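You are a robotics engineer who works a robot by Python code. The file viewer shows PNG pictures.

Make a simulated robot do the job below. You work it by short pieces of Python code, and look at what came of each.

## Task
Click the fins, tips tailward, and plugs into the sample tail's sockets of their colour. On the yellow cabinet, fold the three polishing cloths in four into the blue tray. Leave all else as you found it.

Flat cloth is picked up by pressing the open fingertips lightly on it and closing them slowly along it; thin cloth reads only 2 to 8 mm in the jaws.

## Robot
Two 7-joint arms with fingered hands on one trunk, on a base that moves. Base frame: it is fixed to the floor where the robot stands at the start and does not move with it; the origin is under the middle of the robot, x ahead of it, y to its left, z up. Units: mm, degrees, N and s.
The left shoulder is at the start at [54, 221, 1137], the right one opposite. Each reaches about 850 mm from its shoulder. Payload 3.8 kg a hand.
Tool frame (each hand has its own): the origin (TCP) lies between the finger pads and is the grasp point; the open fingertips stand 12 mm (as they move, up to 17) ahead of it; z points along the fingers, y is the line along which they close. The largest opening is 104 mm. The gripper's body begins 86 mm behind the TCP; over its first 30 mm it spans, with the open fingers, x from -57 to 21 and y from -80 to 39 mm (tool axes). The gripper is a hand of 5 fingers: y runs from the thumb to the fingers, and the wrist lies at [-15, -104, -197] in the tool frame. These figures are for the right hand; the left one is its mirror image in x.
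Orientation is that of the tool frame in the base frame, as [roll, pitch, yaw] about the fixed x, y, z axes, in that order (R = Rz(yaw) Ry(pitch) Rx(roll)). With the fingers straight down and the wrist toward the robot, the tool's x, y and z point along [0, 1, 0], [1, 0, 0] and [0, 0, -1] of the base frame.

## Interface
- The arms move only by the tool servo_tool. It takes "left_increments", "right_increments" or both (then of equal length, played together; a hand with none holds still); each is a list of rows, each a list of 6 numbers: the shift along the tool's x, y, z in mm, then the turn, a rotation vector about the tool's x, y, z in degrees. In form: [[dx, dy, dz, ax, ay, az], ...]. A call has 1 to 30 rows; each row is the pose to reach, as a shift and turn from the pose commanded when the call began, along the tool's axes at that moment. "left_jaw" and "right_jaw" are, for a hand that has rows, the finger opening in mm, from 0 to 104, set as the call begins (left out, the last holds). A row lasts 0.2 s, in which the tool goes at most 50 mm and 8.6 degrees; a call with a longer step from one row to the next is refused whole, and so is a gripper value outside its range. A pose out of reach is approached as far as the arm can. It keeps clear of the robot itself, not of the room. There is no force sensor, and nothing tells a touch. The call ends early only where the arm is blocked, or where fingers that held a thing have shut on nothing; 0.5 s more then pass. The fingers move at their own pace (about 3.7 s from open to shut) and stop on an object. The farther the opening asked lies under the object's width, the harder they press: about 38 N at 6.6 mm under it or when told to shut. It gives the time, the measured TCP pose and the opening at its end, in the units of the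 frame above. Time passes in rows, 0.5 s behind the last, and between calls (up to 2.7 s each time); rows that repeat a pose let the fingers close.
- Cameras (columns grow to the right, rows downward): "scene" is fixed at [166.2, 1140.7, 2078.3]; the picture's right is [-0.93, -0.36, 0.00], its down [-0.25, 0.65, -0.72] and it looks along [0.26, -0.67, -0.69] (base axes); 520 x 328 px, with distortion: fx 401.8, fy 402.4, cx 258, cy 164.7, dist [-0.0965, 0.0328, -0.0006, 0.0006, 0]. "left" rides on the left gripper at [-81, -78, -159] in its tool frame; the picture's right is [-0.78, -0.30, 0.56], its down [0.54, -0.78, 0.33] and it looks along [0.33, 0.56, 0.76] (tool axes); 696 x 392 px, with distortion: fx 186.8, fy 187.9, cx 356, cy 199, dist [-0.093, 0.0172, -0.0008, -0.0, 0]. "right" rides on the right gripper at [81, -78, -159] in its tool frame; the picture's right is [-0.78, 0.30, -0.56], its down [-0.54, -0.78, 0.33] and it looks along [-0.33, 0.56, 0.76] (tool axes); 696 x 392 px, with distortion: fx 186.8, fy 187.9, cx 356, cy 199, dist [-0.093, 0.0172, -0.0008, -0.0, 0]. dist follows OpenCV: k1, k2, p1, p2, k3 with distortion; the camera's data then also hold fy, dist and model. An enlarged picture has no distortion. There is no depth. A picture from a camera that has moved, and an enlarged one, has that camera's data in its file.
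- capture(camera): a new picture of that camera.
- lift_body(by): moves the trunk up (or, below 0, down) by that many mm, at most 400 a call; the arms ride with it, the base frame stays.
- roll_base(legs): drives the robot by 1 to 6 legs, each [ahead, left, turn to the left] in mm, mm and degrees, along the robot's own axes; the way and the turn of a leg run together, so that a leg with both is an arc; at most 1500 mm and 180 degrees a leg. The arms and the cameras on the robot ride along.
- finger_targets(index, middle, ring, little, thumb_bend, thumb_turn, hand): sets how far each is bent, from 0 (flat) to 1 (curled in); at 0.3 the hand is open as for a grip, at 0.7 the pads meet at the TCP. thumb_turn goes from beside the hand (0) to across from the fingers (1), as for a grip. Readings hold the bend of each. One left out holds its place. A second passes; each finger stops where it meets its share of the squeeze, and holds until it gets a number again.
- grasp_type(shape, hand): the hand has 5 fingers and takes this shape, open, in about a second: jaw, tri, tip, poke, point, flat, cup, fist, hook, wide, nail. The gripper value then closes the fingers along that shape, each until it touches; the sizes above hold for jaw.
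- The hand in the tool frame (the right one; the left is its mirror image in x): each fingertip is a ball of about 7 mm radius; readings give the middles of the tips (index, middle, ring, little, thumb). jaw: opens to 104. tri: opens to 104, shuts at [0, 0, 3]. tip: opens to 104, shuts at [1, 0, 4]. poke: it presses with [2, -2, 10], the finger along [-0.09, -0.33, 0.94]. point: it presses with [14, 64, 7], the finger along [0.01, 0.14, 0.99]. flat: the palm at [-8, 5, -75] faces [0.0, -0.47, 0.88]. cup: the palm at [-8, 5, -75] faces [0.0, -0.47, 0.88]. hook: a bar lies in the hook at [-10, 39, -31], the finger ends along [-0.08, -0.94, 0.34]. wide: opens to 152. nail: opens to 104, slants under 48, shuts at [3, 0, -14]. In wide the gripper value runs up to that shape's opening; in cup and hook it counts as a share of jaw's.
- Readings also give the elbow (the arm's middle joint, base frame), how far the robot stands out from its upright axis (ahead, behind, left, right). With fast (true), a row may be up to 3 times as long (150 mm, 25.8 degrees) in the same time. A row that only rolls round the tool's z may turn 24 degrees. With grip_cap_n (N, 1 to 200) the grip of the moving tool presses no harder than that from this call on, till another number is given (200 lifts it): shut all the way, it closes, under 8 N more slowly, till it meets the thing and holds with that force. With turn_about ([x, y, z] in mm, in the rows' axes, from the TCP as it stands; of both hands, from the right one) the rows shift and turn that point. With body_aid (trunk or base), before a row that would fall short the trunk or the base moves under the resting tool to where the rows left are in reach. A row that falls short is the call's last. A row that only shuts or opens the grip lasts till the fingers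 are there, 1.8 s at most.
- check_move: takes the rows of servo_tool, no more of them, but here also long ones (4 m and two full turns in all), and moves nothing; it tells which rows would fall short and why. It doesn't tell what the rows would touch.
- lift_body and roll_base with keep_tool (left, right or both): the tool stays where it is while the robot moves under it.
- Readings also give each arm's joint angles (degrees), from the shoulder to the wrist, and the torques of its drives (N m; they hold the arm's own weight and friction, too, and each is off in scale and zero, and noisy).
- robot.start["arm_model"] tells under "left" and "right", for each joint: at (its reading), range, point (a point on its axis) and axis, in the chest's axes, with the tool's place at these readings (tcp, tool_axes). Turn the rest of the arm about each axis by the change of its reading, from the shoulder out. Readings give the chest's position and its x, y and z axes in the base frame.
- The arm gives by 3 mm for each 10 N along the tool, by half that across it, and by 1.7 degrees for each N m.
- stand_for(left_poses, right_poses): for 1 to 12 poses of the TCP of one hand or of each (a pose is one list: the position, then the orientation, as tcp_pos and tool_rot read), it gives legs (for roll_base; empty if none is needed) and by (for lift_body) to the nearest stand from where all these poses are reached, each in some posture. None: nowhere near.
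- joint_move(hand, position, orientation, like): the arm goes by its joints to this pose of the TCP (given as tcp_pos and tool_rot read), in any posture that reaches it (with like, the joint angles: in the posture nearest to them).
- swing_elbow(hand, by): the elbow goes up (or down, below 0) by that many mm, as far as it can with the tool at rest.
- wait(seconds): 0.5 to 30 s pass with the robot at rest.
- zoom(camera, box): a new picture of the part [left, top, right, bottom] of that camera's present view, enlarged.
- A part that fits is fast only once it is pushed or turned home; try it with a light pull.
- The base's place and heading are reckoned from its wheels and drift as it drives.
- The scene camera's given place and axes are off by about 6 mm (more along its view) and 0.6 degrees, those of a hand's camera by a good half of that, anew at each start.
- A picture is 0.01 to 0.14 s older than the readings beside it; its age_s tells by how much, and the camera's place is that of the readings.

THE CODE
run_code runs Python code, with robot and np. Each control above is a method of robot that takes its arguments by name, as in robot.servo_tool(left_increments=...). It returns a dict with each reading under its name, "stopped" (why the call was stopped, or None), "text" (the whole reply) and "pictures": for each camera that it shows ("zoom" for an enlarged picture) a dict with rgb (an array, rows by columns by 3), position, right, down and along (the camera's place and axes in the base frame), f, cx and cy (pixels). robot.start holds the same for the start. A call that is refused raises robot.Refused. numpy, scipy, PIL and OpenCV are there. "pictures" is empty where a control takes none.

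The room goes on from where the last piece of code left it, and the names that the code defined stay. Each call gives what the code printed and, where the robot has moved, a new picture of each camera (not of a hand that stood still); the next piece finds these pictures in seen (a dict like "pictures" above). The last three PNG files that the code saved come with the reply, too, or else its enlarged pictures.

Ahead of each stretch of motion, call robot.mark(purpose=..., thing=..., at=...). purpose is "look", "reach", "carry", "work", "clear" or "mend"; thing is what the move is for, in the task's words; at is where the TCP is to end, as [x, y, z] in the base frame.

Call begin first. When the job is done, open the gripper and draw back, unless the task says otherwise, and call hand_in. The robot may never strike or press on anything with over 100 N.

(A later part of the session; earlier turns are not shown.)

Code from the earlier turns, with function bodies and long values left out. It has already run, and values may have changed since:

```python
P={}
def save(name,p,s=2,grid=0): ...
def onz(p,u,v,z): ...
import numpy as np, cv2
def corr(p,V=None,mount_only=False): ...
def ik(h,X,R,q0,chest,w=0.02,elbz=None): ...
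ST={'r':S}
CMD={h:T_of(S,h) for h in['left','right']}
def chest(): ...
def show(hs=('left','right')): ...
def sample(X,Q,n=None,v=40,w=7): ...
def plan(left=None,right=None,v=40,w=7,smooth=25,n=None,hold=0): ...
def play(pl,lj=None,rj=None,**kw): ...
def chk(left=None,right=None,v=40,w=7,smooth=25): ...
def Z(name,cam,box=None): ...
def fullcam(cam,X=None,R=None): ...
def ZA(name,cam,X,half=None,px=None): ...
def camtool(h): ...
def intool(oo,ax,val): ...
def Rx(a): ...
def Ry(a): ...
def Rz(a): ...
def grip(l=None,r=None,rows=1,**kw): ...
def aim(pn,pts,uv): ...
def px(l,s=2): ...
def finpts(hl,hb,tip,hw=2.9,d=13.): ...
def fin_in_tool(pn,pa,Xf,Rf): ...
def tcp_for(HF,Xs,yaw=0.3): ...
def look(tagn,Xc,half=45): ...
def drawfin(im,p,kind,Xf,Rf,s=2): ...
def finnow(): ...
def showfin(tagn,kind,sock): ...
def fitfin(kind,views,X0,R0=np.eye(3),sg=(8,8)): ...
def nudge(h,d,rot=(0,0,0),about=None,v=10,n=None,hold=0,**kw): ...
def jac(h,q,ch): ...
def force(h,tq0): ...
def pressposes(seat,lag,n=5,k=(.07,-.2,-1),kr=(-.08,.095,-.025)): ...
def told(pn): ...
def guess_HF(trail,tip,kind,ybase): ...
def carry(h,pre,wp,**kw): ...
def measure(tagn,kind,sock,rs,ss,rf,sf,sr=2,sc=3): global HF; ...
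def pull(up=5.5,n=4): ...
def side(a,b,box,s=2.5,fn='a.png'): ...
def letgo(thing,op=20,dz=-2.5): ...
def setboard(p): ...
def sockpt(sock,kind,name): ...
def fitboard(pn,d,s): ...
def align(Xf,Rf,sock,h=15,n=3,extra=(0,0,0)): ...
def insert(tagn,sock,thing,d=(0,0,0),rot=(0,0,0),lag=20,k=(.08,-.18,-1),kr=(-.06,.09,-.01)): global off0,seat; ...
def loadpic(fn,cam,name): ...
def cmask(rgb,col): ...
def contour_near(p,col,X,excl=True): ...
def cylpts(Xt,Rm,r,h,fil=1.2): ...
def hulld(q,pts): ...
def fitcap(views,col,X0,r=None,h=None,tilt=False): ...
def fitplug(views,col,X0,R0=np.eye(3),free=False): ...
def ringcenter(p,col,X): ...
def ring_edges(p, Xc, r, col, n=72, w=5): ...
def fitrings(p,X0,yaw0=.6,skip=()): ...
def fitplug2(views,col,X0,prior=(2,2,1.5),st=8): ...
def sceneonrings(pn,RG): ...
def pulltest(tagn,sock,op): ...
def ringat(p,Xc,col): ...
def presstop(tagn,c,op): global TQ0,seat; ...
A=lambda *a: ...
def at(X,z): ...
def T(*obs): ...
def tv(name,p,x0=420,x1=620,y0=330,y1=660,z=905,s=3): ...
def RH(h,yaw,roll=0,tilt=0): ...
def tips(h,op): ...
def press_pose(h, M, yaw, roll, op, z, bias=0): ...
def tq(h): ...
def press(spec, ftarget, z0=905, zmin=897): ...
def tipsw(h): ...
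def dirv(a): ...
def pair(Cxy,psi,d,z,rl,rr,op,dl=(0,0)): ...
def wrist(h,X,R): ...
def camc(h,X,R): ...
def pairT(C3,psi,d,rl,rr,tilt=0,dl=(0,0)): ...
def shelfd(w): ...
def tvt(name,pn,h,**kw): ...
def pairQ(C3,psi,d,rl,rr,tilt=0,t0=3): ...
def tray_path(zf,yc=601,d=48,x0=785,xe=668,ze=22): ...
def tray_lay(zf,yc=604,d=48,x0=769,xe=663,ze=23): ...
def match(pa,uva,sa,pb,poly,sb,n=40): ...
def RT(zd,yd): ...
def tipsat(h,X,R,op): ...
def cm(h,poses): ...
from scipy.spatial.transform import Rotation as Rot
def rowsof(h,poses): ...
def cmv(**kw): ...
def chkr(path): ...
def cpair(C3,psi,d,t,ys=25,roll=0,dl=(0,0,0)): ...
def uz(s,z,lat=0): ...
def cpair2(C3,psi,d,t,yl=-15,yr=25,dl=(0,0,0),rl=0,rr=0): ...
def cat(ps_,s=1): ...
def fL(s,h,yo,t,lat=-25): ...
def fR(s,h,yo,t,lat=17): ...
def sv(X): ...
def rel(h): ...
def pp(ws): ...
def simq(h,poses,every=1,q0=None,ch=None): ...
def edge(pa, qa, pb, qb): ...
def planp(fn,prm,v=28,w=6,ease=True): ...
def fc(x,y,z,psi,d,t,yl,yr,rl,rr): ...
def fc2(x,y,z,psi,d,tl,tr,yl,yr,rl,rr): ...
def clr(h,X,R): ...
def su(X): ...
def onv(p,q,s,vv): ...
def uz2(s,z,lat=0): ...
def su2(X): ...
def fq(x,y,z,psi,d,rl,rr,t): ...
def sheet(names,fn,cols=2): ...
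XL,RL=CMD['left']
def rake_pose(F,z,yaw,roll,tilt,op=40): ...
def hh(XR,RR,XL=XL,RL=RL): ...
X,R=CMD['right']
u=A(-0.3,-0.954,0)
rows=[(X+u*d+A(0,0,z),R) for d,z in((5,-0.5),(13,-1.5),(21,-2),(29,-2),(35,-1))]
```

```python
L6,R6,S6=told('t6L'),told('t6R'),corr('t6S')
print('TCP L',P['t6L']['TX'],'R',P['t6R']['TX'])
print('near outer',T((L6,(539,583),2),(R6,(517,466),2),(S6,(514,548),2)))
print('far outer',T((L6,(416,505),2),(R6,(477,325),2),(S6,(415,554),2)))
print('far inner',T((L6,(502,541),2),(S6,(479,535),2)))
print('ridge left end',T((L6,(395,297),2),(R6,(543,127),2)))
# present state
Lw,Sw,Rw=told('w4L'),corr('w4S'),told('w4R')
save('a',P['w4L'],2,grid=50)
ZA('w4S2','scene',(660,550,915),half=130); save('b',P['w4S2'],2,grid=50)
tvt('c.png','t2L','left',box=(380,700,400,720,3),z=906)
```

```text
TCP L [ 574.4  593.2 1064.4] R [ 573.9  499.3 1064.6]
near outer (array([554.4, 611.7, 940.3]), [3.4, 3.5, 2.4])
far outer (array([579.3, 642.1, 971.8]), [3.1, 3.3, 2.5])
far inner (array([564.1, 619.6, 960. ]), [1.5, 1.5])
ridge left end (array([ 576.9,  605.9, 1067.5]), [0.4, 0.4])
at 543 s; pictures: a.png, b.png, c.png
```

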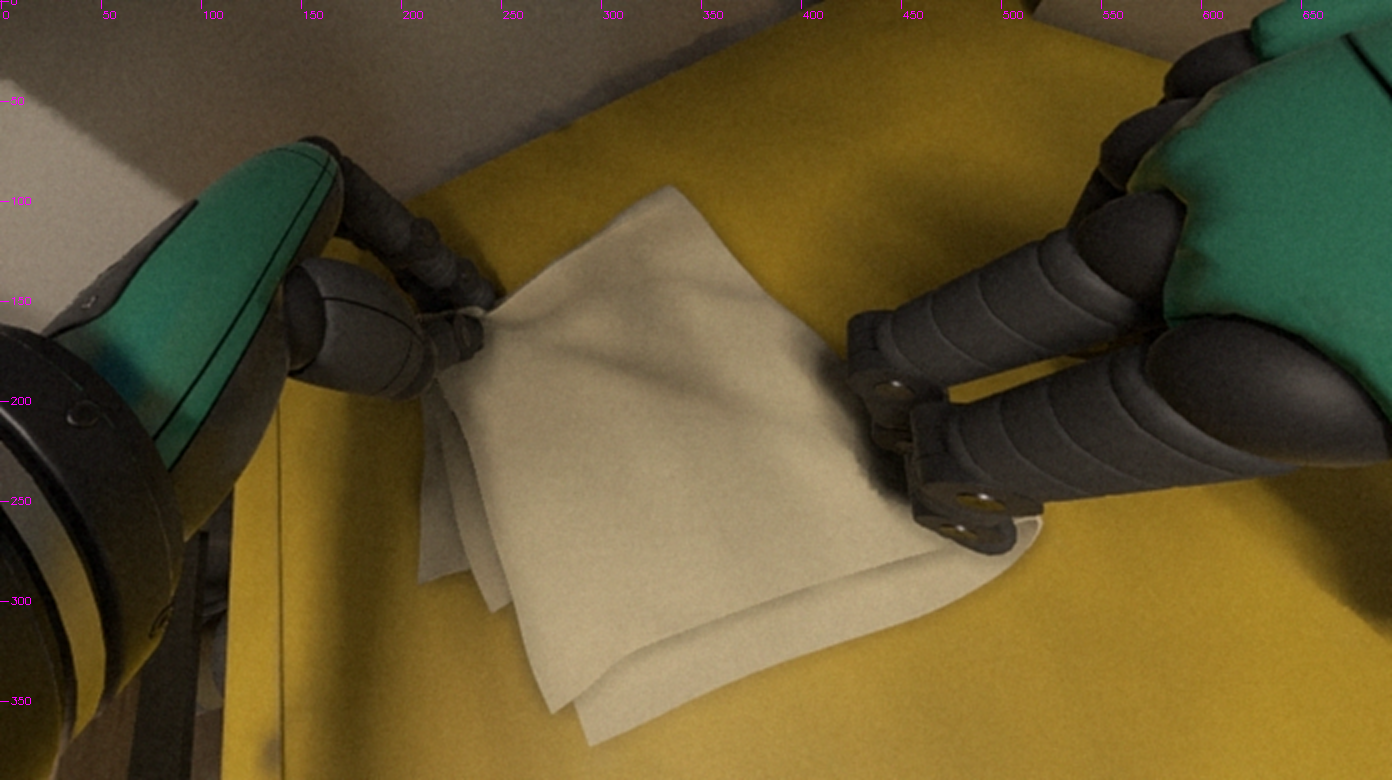

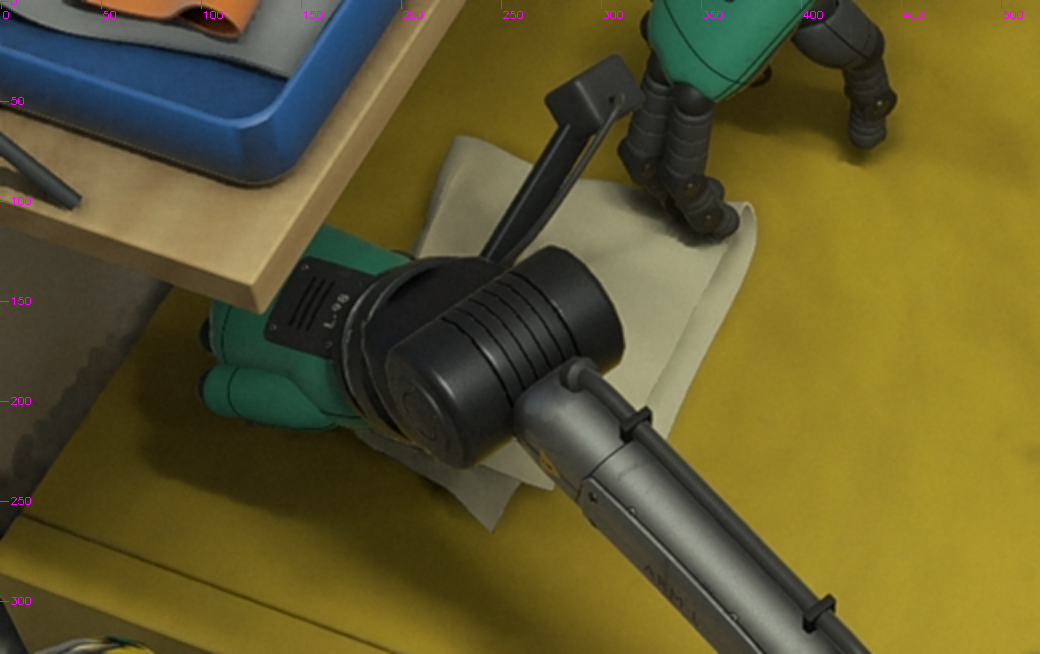

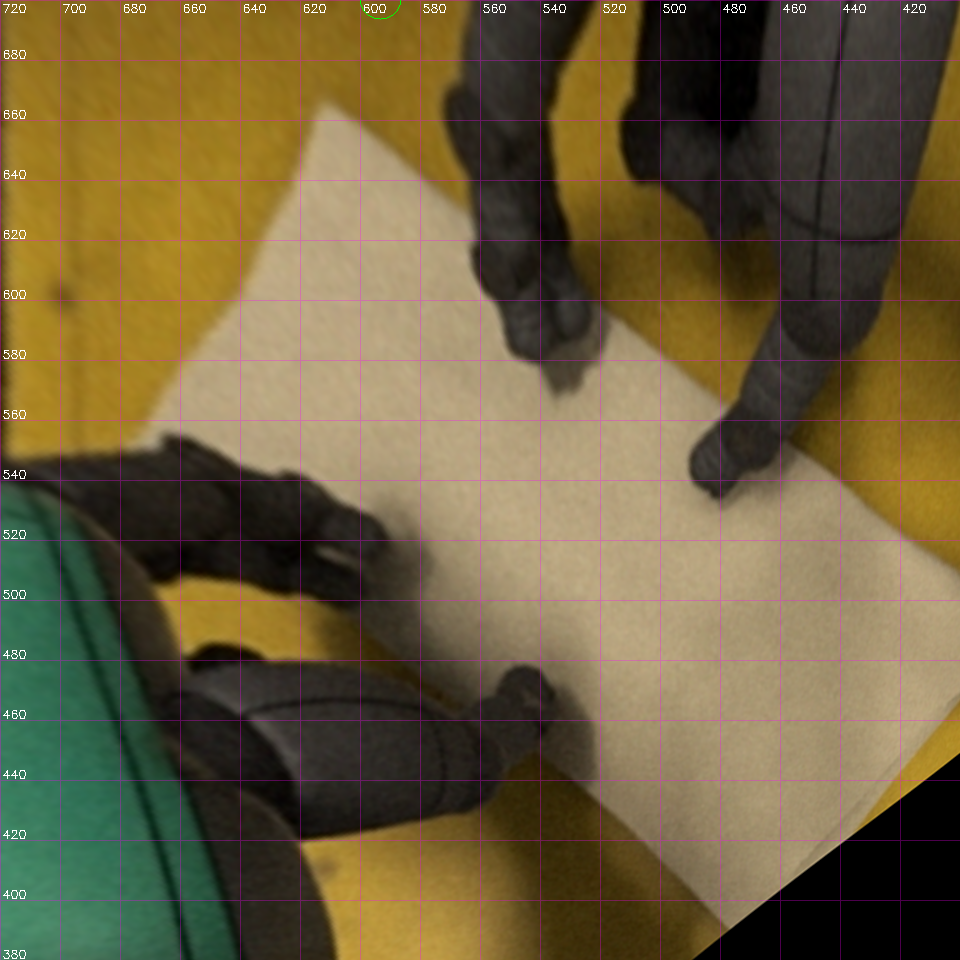

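```python
Lw,Sw=told('w4L'),corr('w4S2')
print('corner',T((Lw,(671,185),2),(Sw,(462,136),2)))
for z in (910,916,922):
    print(z,[onz(Lw,*px(uv),z).tolist() for uv in((671,185),(630,205),(590,238),(540,275))],[onz(Sw,*px(uv),z).tolist() for uv in((456,137),(440,185),(428,215),(416,248))])
ZA('w4S3','scene',(725,500,915),half=40); save('a',P['w4S3'],2,grid=50)
ZA('w4L3','left',(725,500,915),half=45); save('b',P['w4L3'],2,grid=50)
for t in (8,0,-8,-15):
    R=RH('right',0,30,t);X=A(724,499,922)
    q,e,pts=ik('right',X,R,np.array([76,17,-105,54,57,-16,76.]),chest())
    ti,tm,tt=tips('right',24)
    print(t,q.round(),round(e,1),'wr',wrist('right',X,R).round(),'elb',pts[3].round(),'cam',camc('right',X,R).round(),round(np.linalg.norm(camc('right',X,R)-camc('left',XL,RL))),'clr',clr('right',X,R),[(X+R@p).round().tolist() for p in (ti,tm,tt)])
```

```text
corner (array([713.4, 496.8, 947.1]), [2.3, 2.3])
910 [[738.1, 483.4, 910.0], [737.2, 503.5, 910.0], [729.7, 526.6, 910.0], [722.4, 554.1, 910.0]] [[735.3, 474.7, 910.0], [729.7, 499.0, 910.0], [727.1, 514.1, 910.0], [723.8, 530.3, 910.0]]
916 [[733.8, 485.9, 916.0], [733.0, 505.3, 916.0], [725.6, 527.7, 916.0], [718.7, 554.2, 916.0]] [[732.3, 478.2, 916.0], [726.8, 502.3, 916.0], [724.2, 517.3, 916.0], [721.0, 533.5, 916.0]]
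922 [[729.5, 488.4, 922.0], [728.7, 507.2, 922.0], [721.6, 528.8, 922.0], [714.9, 554.4, 922.0]] [[729.4, 481.6, 922.0], [723.9, 505.6, 922.0], [721.3, 520.6, 922.0], [718.1, 536.6, 922.0]]
8 [  75.   12. -105.   46.   62.  -16.   74.] 0.0 wr [ 594.  396. 1071.] elb [ 334.  242. 1205.] cam [ 618.  494. 1101.] 65 clr 93 [[743.0, 508.0, 925.0], [743.0, 492.0, 916.0], [706.0, 502.0, 917.0]]
0 [ 70.   7. -86.  34.  86. -27.  31.] 0.1 wr [ 620.  388. 1085.] elb [ 330.  268. 1187.] cam [ 641.  487. 1113.] 80 clr 78 [[743.0, 509.0, 923.0], [743.0, 493.0, 914.0], [705.0, 500.0, 919.0]]
-8 [ 71.  -4. -76.  11.  98. -37.   8.] 6.9 wr [ 648.  381. 1096.] elb [ 330.  325. 1200.] cam [ 666.  482. 1121.] 99 clr 67 [[742.0, 510.0, 921.0], [742.0, 495.0, 912.0], [705.0, 499.0, 922.0]]
-15 [ 74.  -3. -95.  11. 118. -40.   7.] 21.7 wr [ 675.  377. 1103.] elb [ 332.  323. 1204.] cam [ 688.  479. 1126.] 117 clr 60 [[741.0, 511.0, 919.0], [741.0, 496.0, 910.0], [705.0, 498.0, 924.0]]
at 543 s; pictures: a.png, b.png
```

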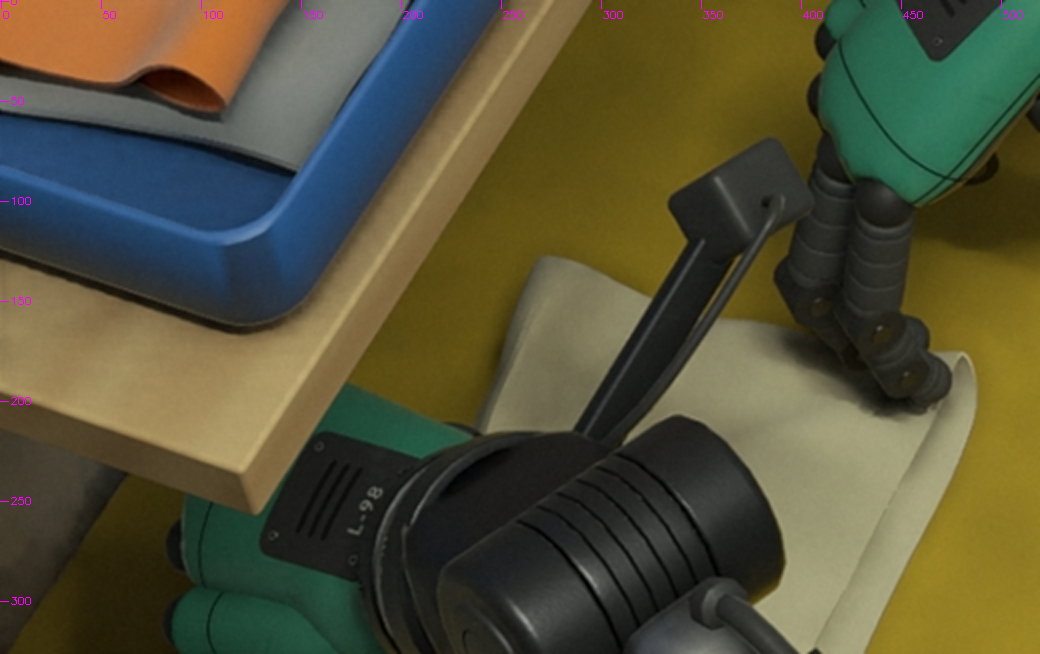

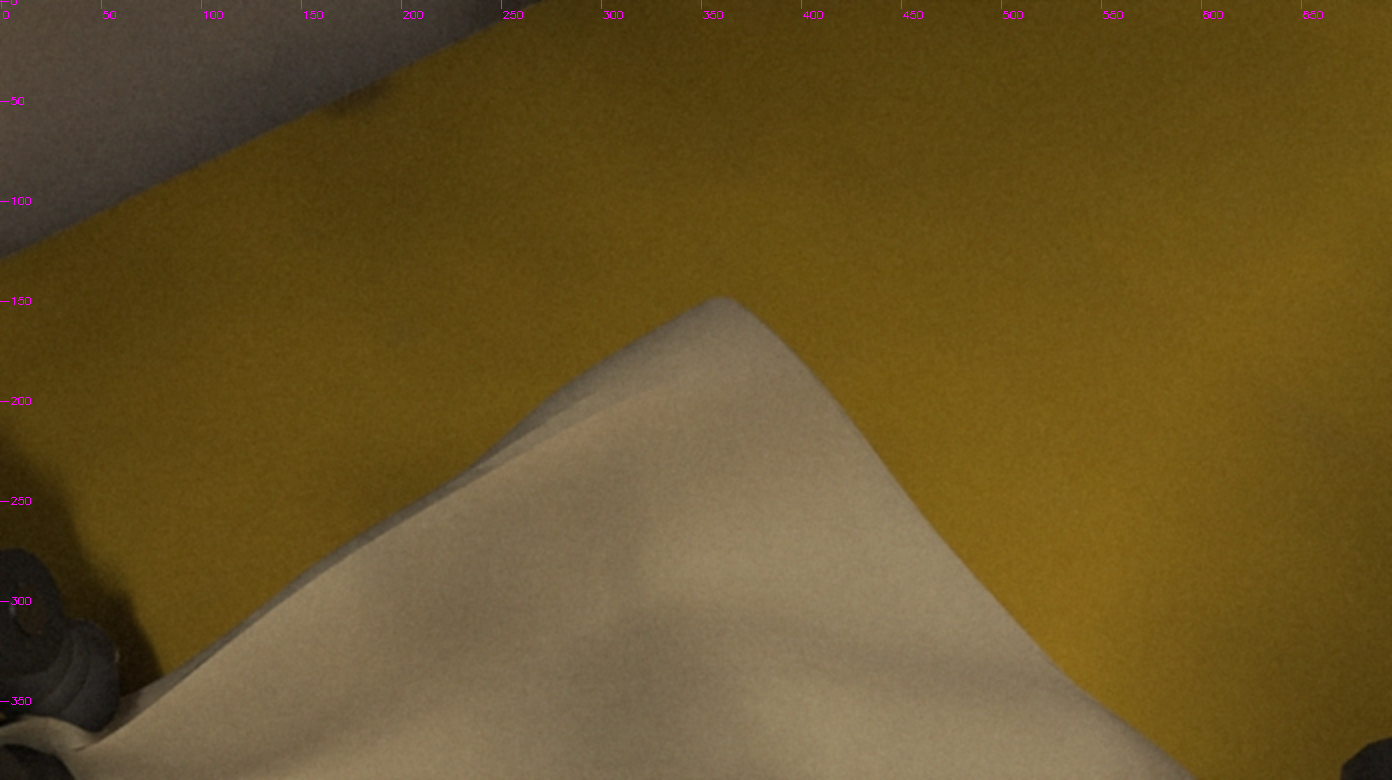

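```python
X,R=CMD['right']
RP=RH('right',0,30,4)
w1=(X+A(0,-5,18),R)
w2=(A(660,478,958),RH('right',20,20,0))
w3=(A(722,499,944),RP)
pl=plan(right=[w1,w2,w3],v=32,w=7,smooth=20)
print(len(pl['right']),cmv(**pl)[:60])
print([round(np.linalg.norm(camc('right',X,R)-camc('left',XL,RL))) for X,R in pl['right']])
simq('right',pl['right'],4)
robot.mark(purpose='reach',thing='cream polishing cloth',at=[722,499,921])
r=play(pl,rj=28)
show(['right']);print(tipsw('right'))
ZA('w5R','right',(680,530,915),half=110); save('a',P['w5R'],2,grid=50)
ZA('w5L','left',(680,525,915),half=110); save('b',P['w5L'],2,grid=50)
ZA('w5S','scene',(690,510,915),half=100); save('c',P['w5S'],2,grid=50)
```

```text
10 every row is in reach
right fingertips at the last pose, as 
[156, 144, 129, 117, 106, 96, 87, 80, 76, 75]
r [593. 448. 944.] [  85.   30. -105.   75.   97.  -38.   -2.] 0.0 elb [ 322.  155. 1255.] wr [ 557.  359. 1146.]
r [652. 474. 957.] [  83.   24. -104.   63.   97.  -31.   19.] 0.0 elb [ 331.  184. 1246.] wr [ 587.  364. 1139.]
r [716. 497. 945.] [  81.   14. -109.   49.   86.  -19.   54.] 0.0 elb [ 340.  234. 1230.] wr [ 603.  388. 1104.]
r [722. 499. 944.] [  80.   13. -110.   47.   84.  -18.   58.] 0.0 elb [ 341.  240. 1228.] wr [ 605.  391. 1100.]
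t 545.2 stopped None base [39.0, 495.0, 0.3] chest [15.8, 496.5, 1294.5] [0.9997, 0.0056, -0.0239]
right [720.7, 498.7, 942.9] [176.3, -29.9, 90.1] open 27.7 tri q [81.3, 12.4, -112.2, 47.5, 86.6, -17.1, 57.1] elb [340.9, 240.9, 1232.0] 
   cmd-meas [1.3 0.3 1.1] [ 0.1 -0.3 -0.2] tq [24.9, -0.21, 5.93, -1.16, 0.15, 0.79, 0.02]
[[741.8 506.9 944.5]
 [742.6 493.2 935.9]
 [699.4 500.4 938.5]]
at 545 s; pictures: scene, right, a.png, b.png, c.png
```

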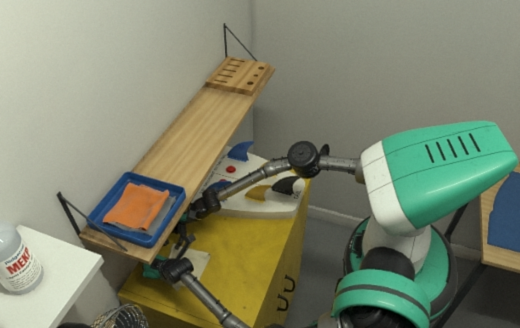

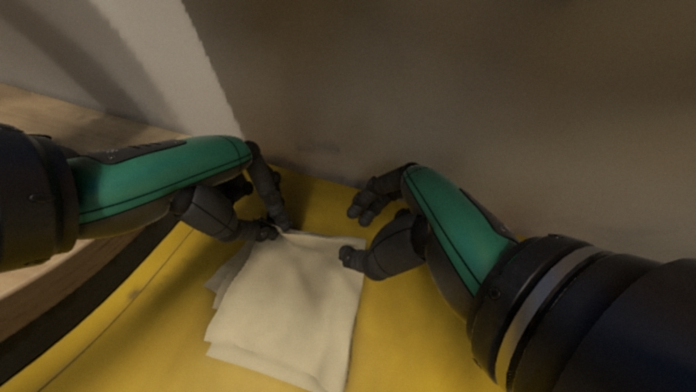

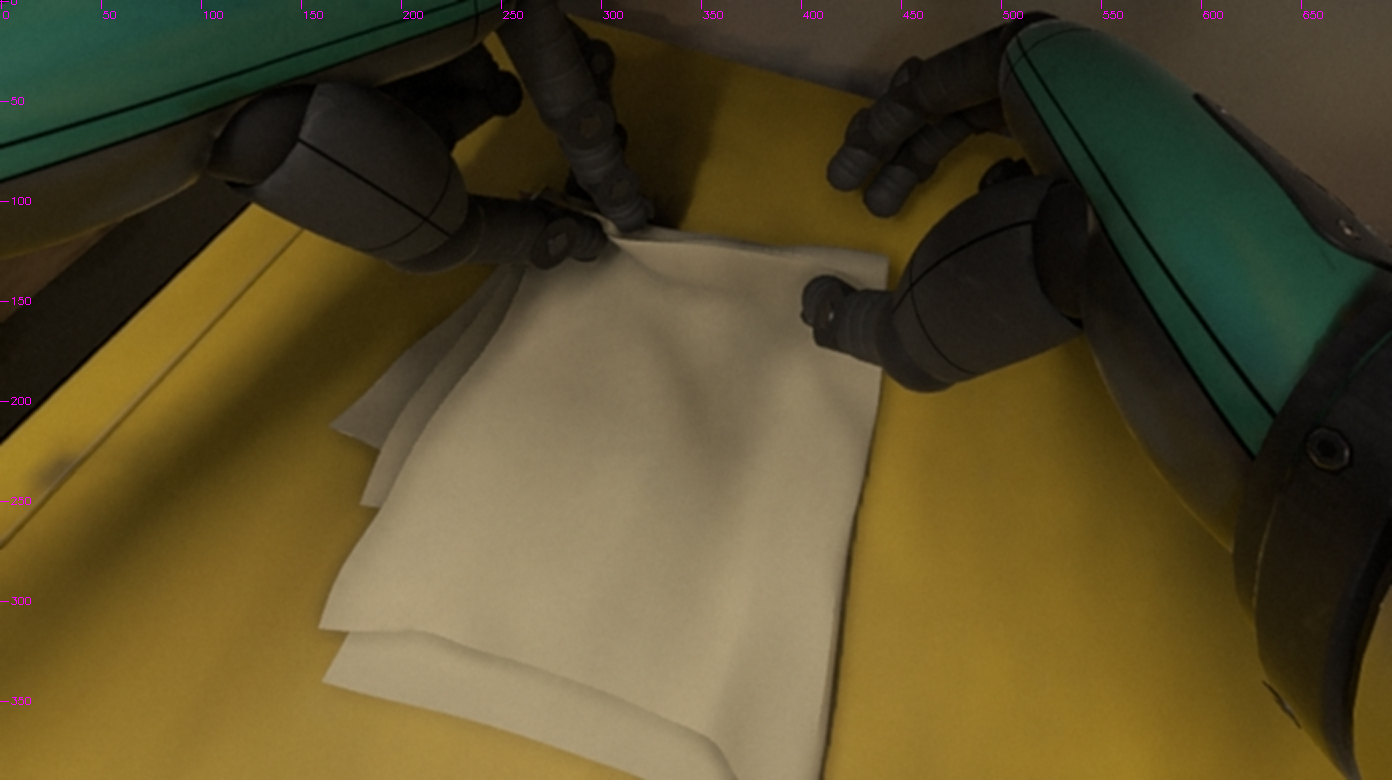

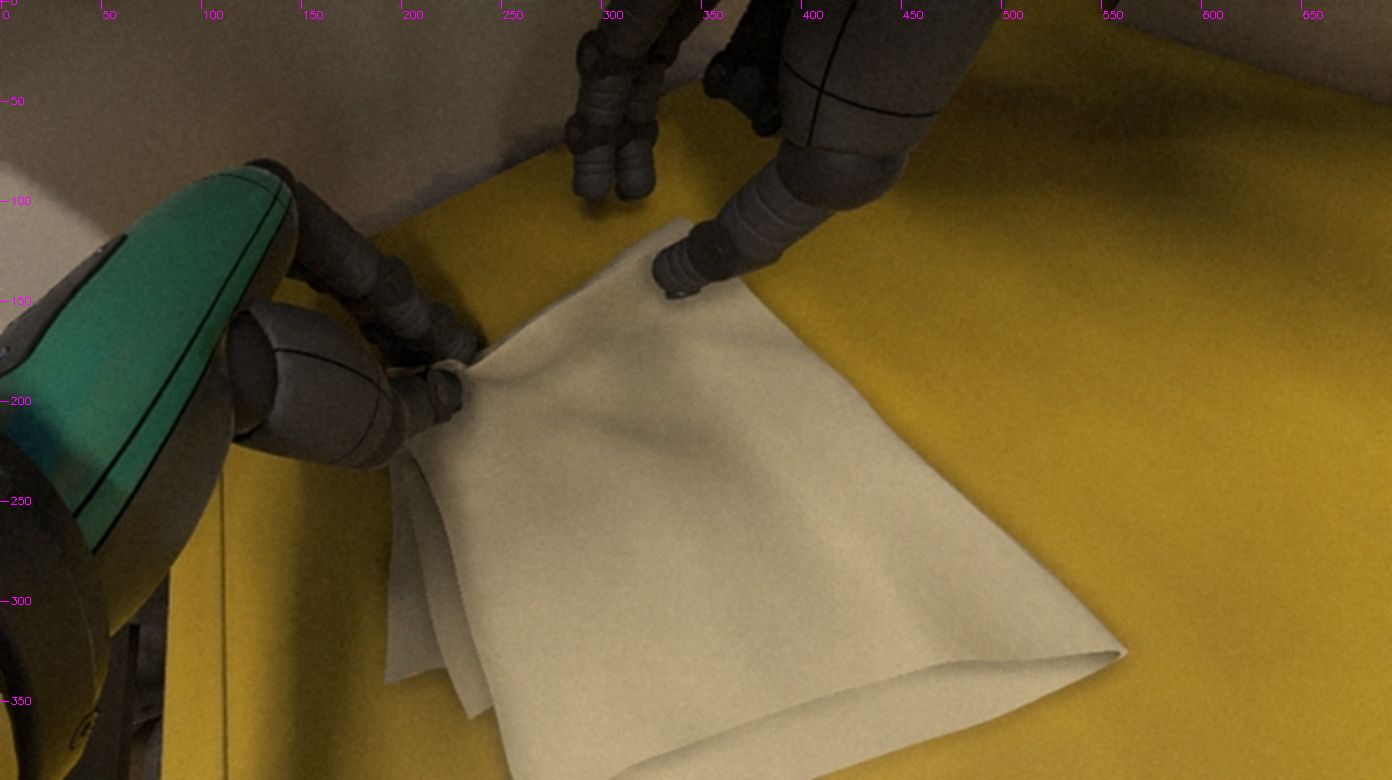

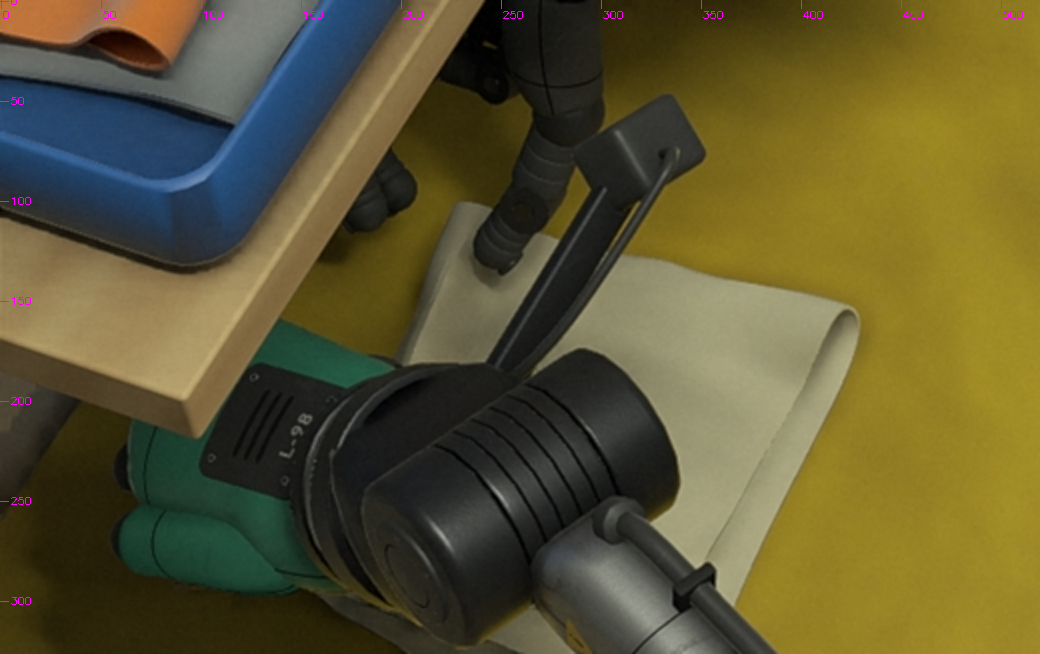

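```python
Lw,Rw,Sw=told('w5L'),told('w5R'),corr('w5S')
print('index tip',T((Lw,(592,181),2),(Rw,(850,170),2)),'mid',T((Lw,(635,182),2),(Rw,(884,196),2)),'thumb',T((Lw,(674,268),2),(Rw,(824,298),2)))
print('corner LR',T((Lw,(687,220),2),(Rw,(886,257),2)),'RS',T((Sw,(462,203),2),(Rw,(886,257),2)))
print('S thumb',T((Sw,(495,245),2),(Rw,(824,298),2)))
for z in (910,916,922,928):
    print(z,[onz(Rw,*px(uv),z).tolist() for uv in((886,257),(840,250),(790,247),(700,236))])
print(tipsw('right'))
print(np.array(ST['r']['right_fingertips']))
```

```text
index tip (array([757.4, 508. , 927.3]), [1.6, 1.6]) mid (array([754.7, 492.6, 919.8]), [1.1, 1.1]) thumb (array([707.8, 502.9, 925.2]), [1.8, 1.8])
corner LR (array([731.9, 485.5, 915.3]), [0.4, 0.4]) RS (array([723.7, 485.9, 931. ]), [0.2, 0.2])
S thumb (array([701.3, 501.4, 939.4]), [0.5, 0.5])
910 [[734.1, 485.1, 910.0], [731.4, 502.4, 910.0], [726.8, 520.6, 910.0], [720.6, 553.5, 910.0]]
916 [[731.2, 485.4, 916.0], [728.6, 502.2, 916.0], [724.1, 519.8, 916.0], [718.1, 551.7, 916.0]]
922 [[728.2, 485.6, 922.0], [725.7, 501.9, 922.0], [721.4, 518.9, 922.0], [715.6, 550.0, 922.0]]
928 [[725.3, 485.8, 928.0], [722.9, 501.6, 928.0], [718.6, 518.1, 928.0], [713.0, 548.2, 928.0]]
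[[741.8 506.9 944.5]
 [742.6 493.2 935.9]
 [699.4 500.4 938.5]]
[[  7.9  20.9   4. ]
 [ -8.3  21.6   4.7]
 [-25.   -7.2 -55.1]
 [-36.9  -9.1 -62.2]
 [ -0.7 -21.6   3.3]]
at 545 s; pictures: none, as the robot has not moved
```

```python
X,R=CMD['right']
G=A(720,500,924.5);RG=RH('right',1,30,5)
rows=[(X+(G-X)*s,RG) for s in (0.3,0.7,1.0)]
r=play({'right':rows},rj=18)
r=play({'right':[rows[-1]]},rj=0,grip_cap_n=15)
show()
ZA('w6R','right',(700,530,920),half=80); save('a',P['w6R'],2)
ZA('w6L','left',(690,525,920),half=90); save('b',P['w6L'],2)
ZA('w6S','scene',(700,510,915),half=100); save('c',P['w6S'],2)
```

```text
t 548.2 stopped None base [39.0, 495.0, 0.3] chest [15.7, 496.4, 1294.5] [0.9997, 0.0056, -0.0238]
left [710.6, 593.0, 929.0] [171.5, 15.8, 88.2] open 0.0 tri q [46.2, 15.3, -39.3, 61.3, 28.9, -45.5, 31.6] elb [272.0, 777.8, 1107.2] 
   cmd-meas [-0.6 -0.3  1. ] [-0.1  0.3  0.3] tq [16.17, 0.26, 4.1, 5.55, -0.24, 0.71, 0.03]
right [718.8, 499.6, 923.3] [175.2, -29.9, 91.0] open 0.0 tri q [78.7, 11.3, -112.1, 45.0, 85.5, -14.6, 56.4] elb [339.0, 247.1, 1219.1] 
   cmd-meas [1.2 0.4 1.2] [ 0.1 -0.2 -0.1] tq [23.67, -0.15, 5.13, -1.01, 0.03, 0.75, -0.02]
at 548 s; pictures: scene, right, a.png, b.png, c.png
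```

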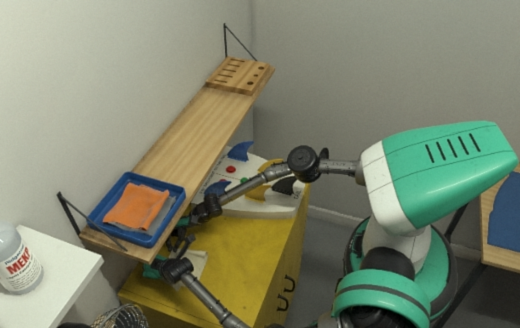

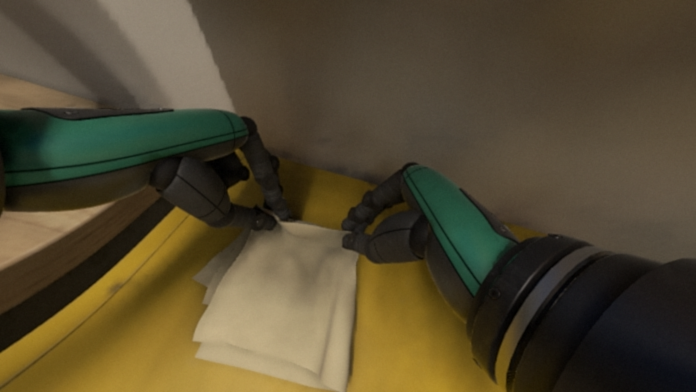

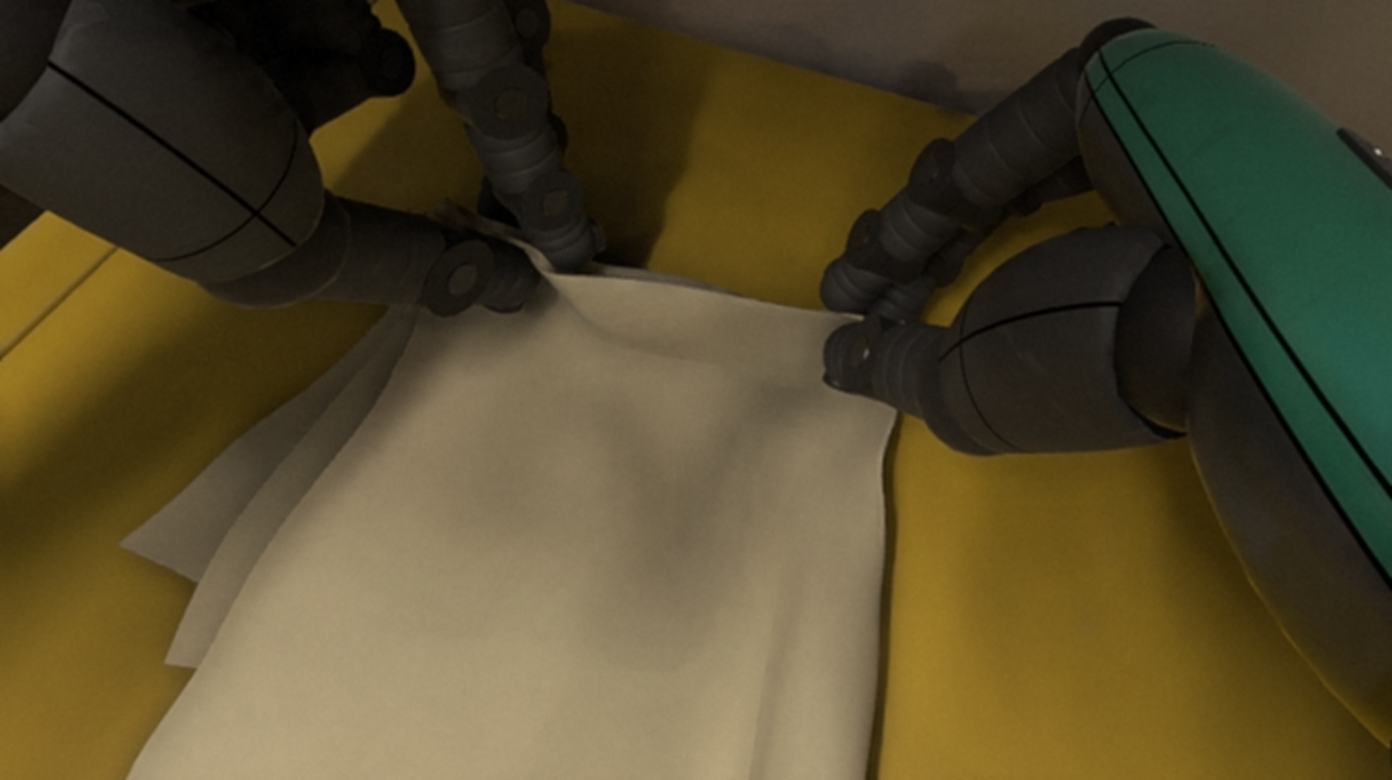

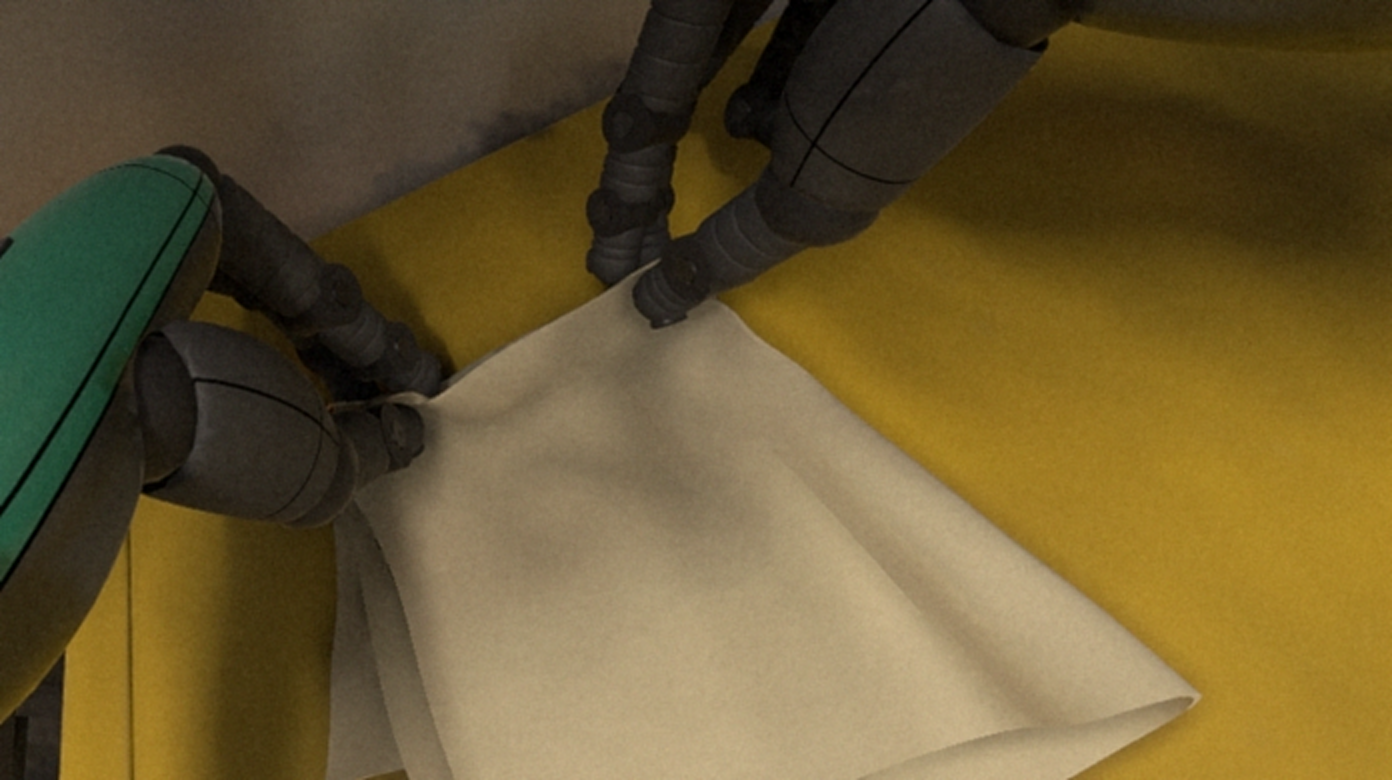

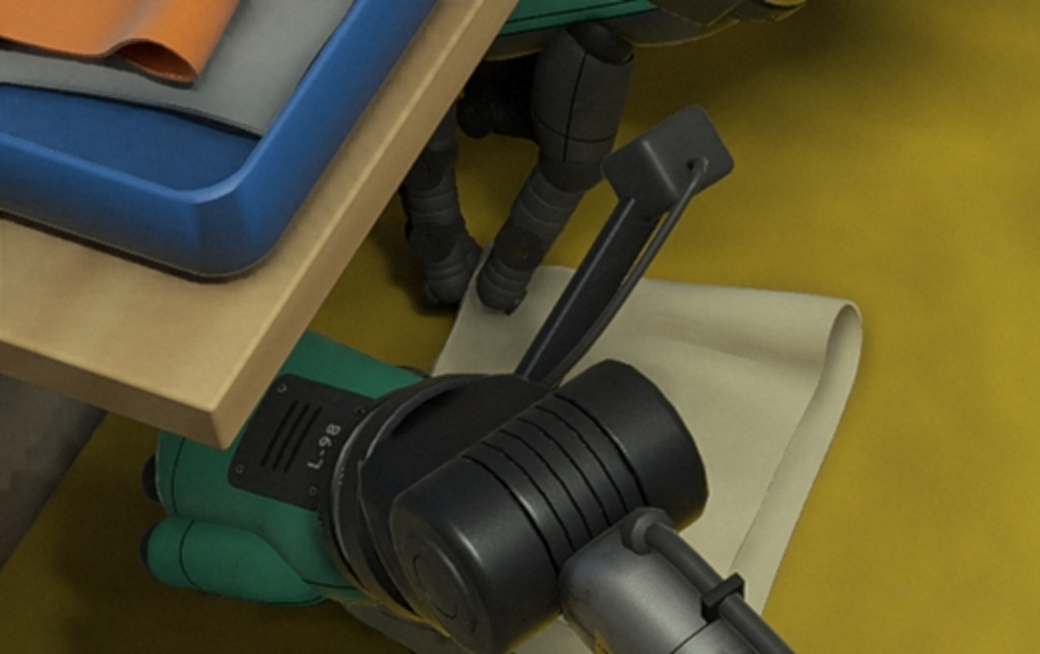

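```python
def blend(pl,n=5):
    out={}
    for h,ps in pl.items():
        X0,R0=CMD[h];Xs,Rs=pl0[h];dX=X0-Xs;dr=Rot.from_matrix(R0@Rs.T).as_rotvec()
        out[h]=[(X+dX*max(0,1-(i+1)/n),Rot.from_rotvec(dr*max(0,1-(i+1)/n)).as_matrix()@R) for i,(X,R) in enumerate(ps)]
    return out
prm=[(715,546,927,0,46.7,16,30,4),(697,546,962,0,46.7,16,30,7),(645,547,1018,0,46.7,16,30,11),(590,549,1058,0,46.7,15,30,14),(535,552,1082,0,46.7,14,30,16)]
a=fq(*prm[0]);pl0={'left':a[0],'right':a[1]}
pl=blend(planp(fq,prm,24,6))
print(len(pl['left']),cmv(**pl)[:60])
print([(clr('left',*l),clr('right',*r_)) for l,r_ in zip(pl['left'],pl['right'])])
print([round(np.linalg.norm(l[0]-r_[0]),1) for l,r_ in zip(pl['left'],pl['right'])])
simq('right',pl['right'],3);simq('left',pl['left'],4)
```

```text
13 every row is in reach
left fingertips at the last pose, as n
[(62, 79), (54, 69), (47, 60), (45, 57), (43, 59), (45, 57), (42, 55), (45, 55), (44, 49), (50, 53), (52, 55), (61, 62), (66, 67)]
[np.float64(93.3), np.float64(93.2), np.float64(93.2), np.float64(93.3), np.float64(93.4), np.float64(93.4), np.float64(93.4), np.float64(93.4), np.float64(93.4), np.float64(93.4), np.float64(93.4), np.float64(93.4), np.float64(93.4)]
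r [716. 500. 932.] [  80.   13. -113.   50.   74.  -14.   68.] 0.0 elb [ 339.  236. 1226.] wr [ 594.  391. 1084.]
r [681. 500. 984.] [ 78.  27. -99.  75.  37. -26.  92.] 0.0 elb [ 322.  170. 1226.] wr [ 545.  391. 1124.]
r [ 632.  501. 1029.] [ 78.  36. -94.  94.  26. -37. 100.] 0.0 elb [ 303.  128. 1231.] wr [ 488.  392. 1160.]
r [ 577.  503. 1065.] [ 78.  43. -92. 111.  20. -46. 104.] 0.0 elb [ 285.  100. 1237.] wr [ 427.  394. 1189.]
r [ 535.  505. 1082.] [ 77.  46. -92. 121.  16. -53. 107.] 0.0 elb [ 275.   87. 1238.] wr [ 382.  397. 1203.]
l [708. 593. 936.] [ 46.  16. -39.  63.  28. -47.  33.] 0.0 elb [ 271.  781. 1106.] wr [ 577.  660. 1105.]
l [ 665.  593. 1000.] [ 39.  24. -37.  87.  24. -56.  40.] 0.0 elb [ 241.  819. 1091.] wr [ 522.  660. 1158.]
l [ 596.  595. 1054.] [ 32.  31. -34. 111.  19. -66.  47.] 0.0 elb [ 205.  855. 1083.] wr [ 443.  660. 1203.]
l [ 535.  599. 1082.] [ 25.  36. -32. 127.  16. -72.  52.] 0.0 elb [ 176.  879. 1081.] wr [ 375.  660. 1225.]
at 548 s; pictures: scene
```

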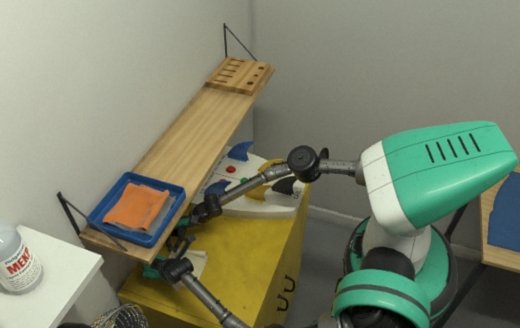

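```python
prm=[(715,546,927,0,46.7,16,30,4),(697,546,962,0,46.7,16,30,7),(645,547,1016,0,46.7,16,30,11),(585,549,1050,0,46.7,15,30,14),(520,552,1068,0,46.7,14,30,16)]
pl=blend(planp(fq,prm,24,6))
print(len(pl['left']),cmv(**pl)[:60])
robot.mark(purpose='carry',thing='cream polishing cloth, folded in four, to the blue tray',at=[671,590,1280])
r=play(pl)
show()
ZA('w7R','right',(520,550,1000),half=110); save('a',P['w7R'],2,grid=50)
ZA('w7L','left',(520,550,1000),half=110); save('b',P['w7L'],2,grid=50)
ZA('w7S','scene',(520,550,1000),half=130); save('c',P['w7S'],2,grid=50)
```

```text
13 every row is in reach
left fingertips at the last pose, as n
t 551.3 stopped None base [39.0, 495.0, 0.3] chest [15.5, 496.3, 1295.0] [0.9997, 0.0056, -0.0235]
left [519.5, 598.8, 1066.7] [160.3, 13.6, 85.8] open 0.0 tri q [22.4, 39.4, -33.0, 129.1, 14.6, -70.0, 54.7] elb [161.0, 891.1, 1083.2] 
   cmd-meas [ 0.5 -0.1  1.3] [0.2 0.2 0.2] tq [9.75, 4.1, 5.3, 3.88, -0.95, 0.6, -0.01]
right [519.1, 504.7, 1066.8] [158.9, -28.8, 98.8] open 0.0 tri q [78.7, 46.6, -96.4, 123.2, 12.5, -53.7, 112.1] elb [274.1, 85.0, 1242.1] 
   cmd-meas [0.9 0.6 1.2] [-0.  -0.2  0.1] tq [16.7, 0.44, 8.21, 1.6, -0.55, 0.31, -0.07]
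at 552 s; pictures: scene, right, left, a.png, b.png, c.png
```

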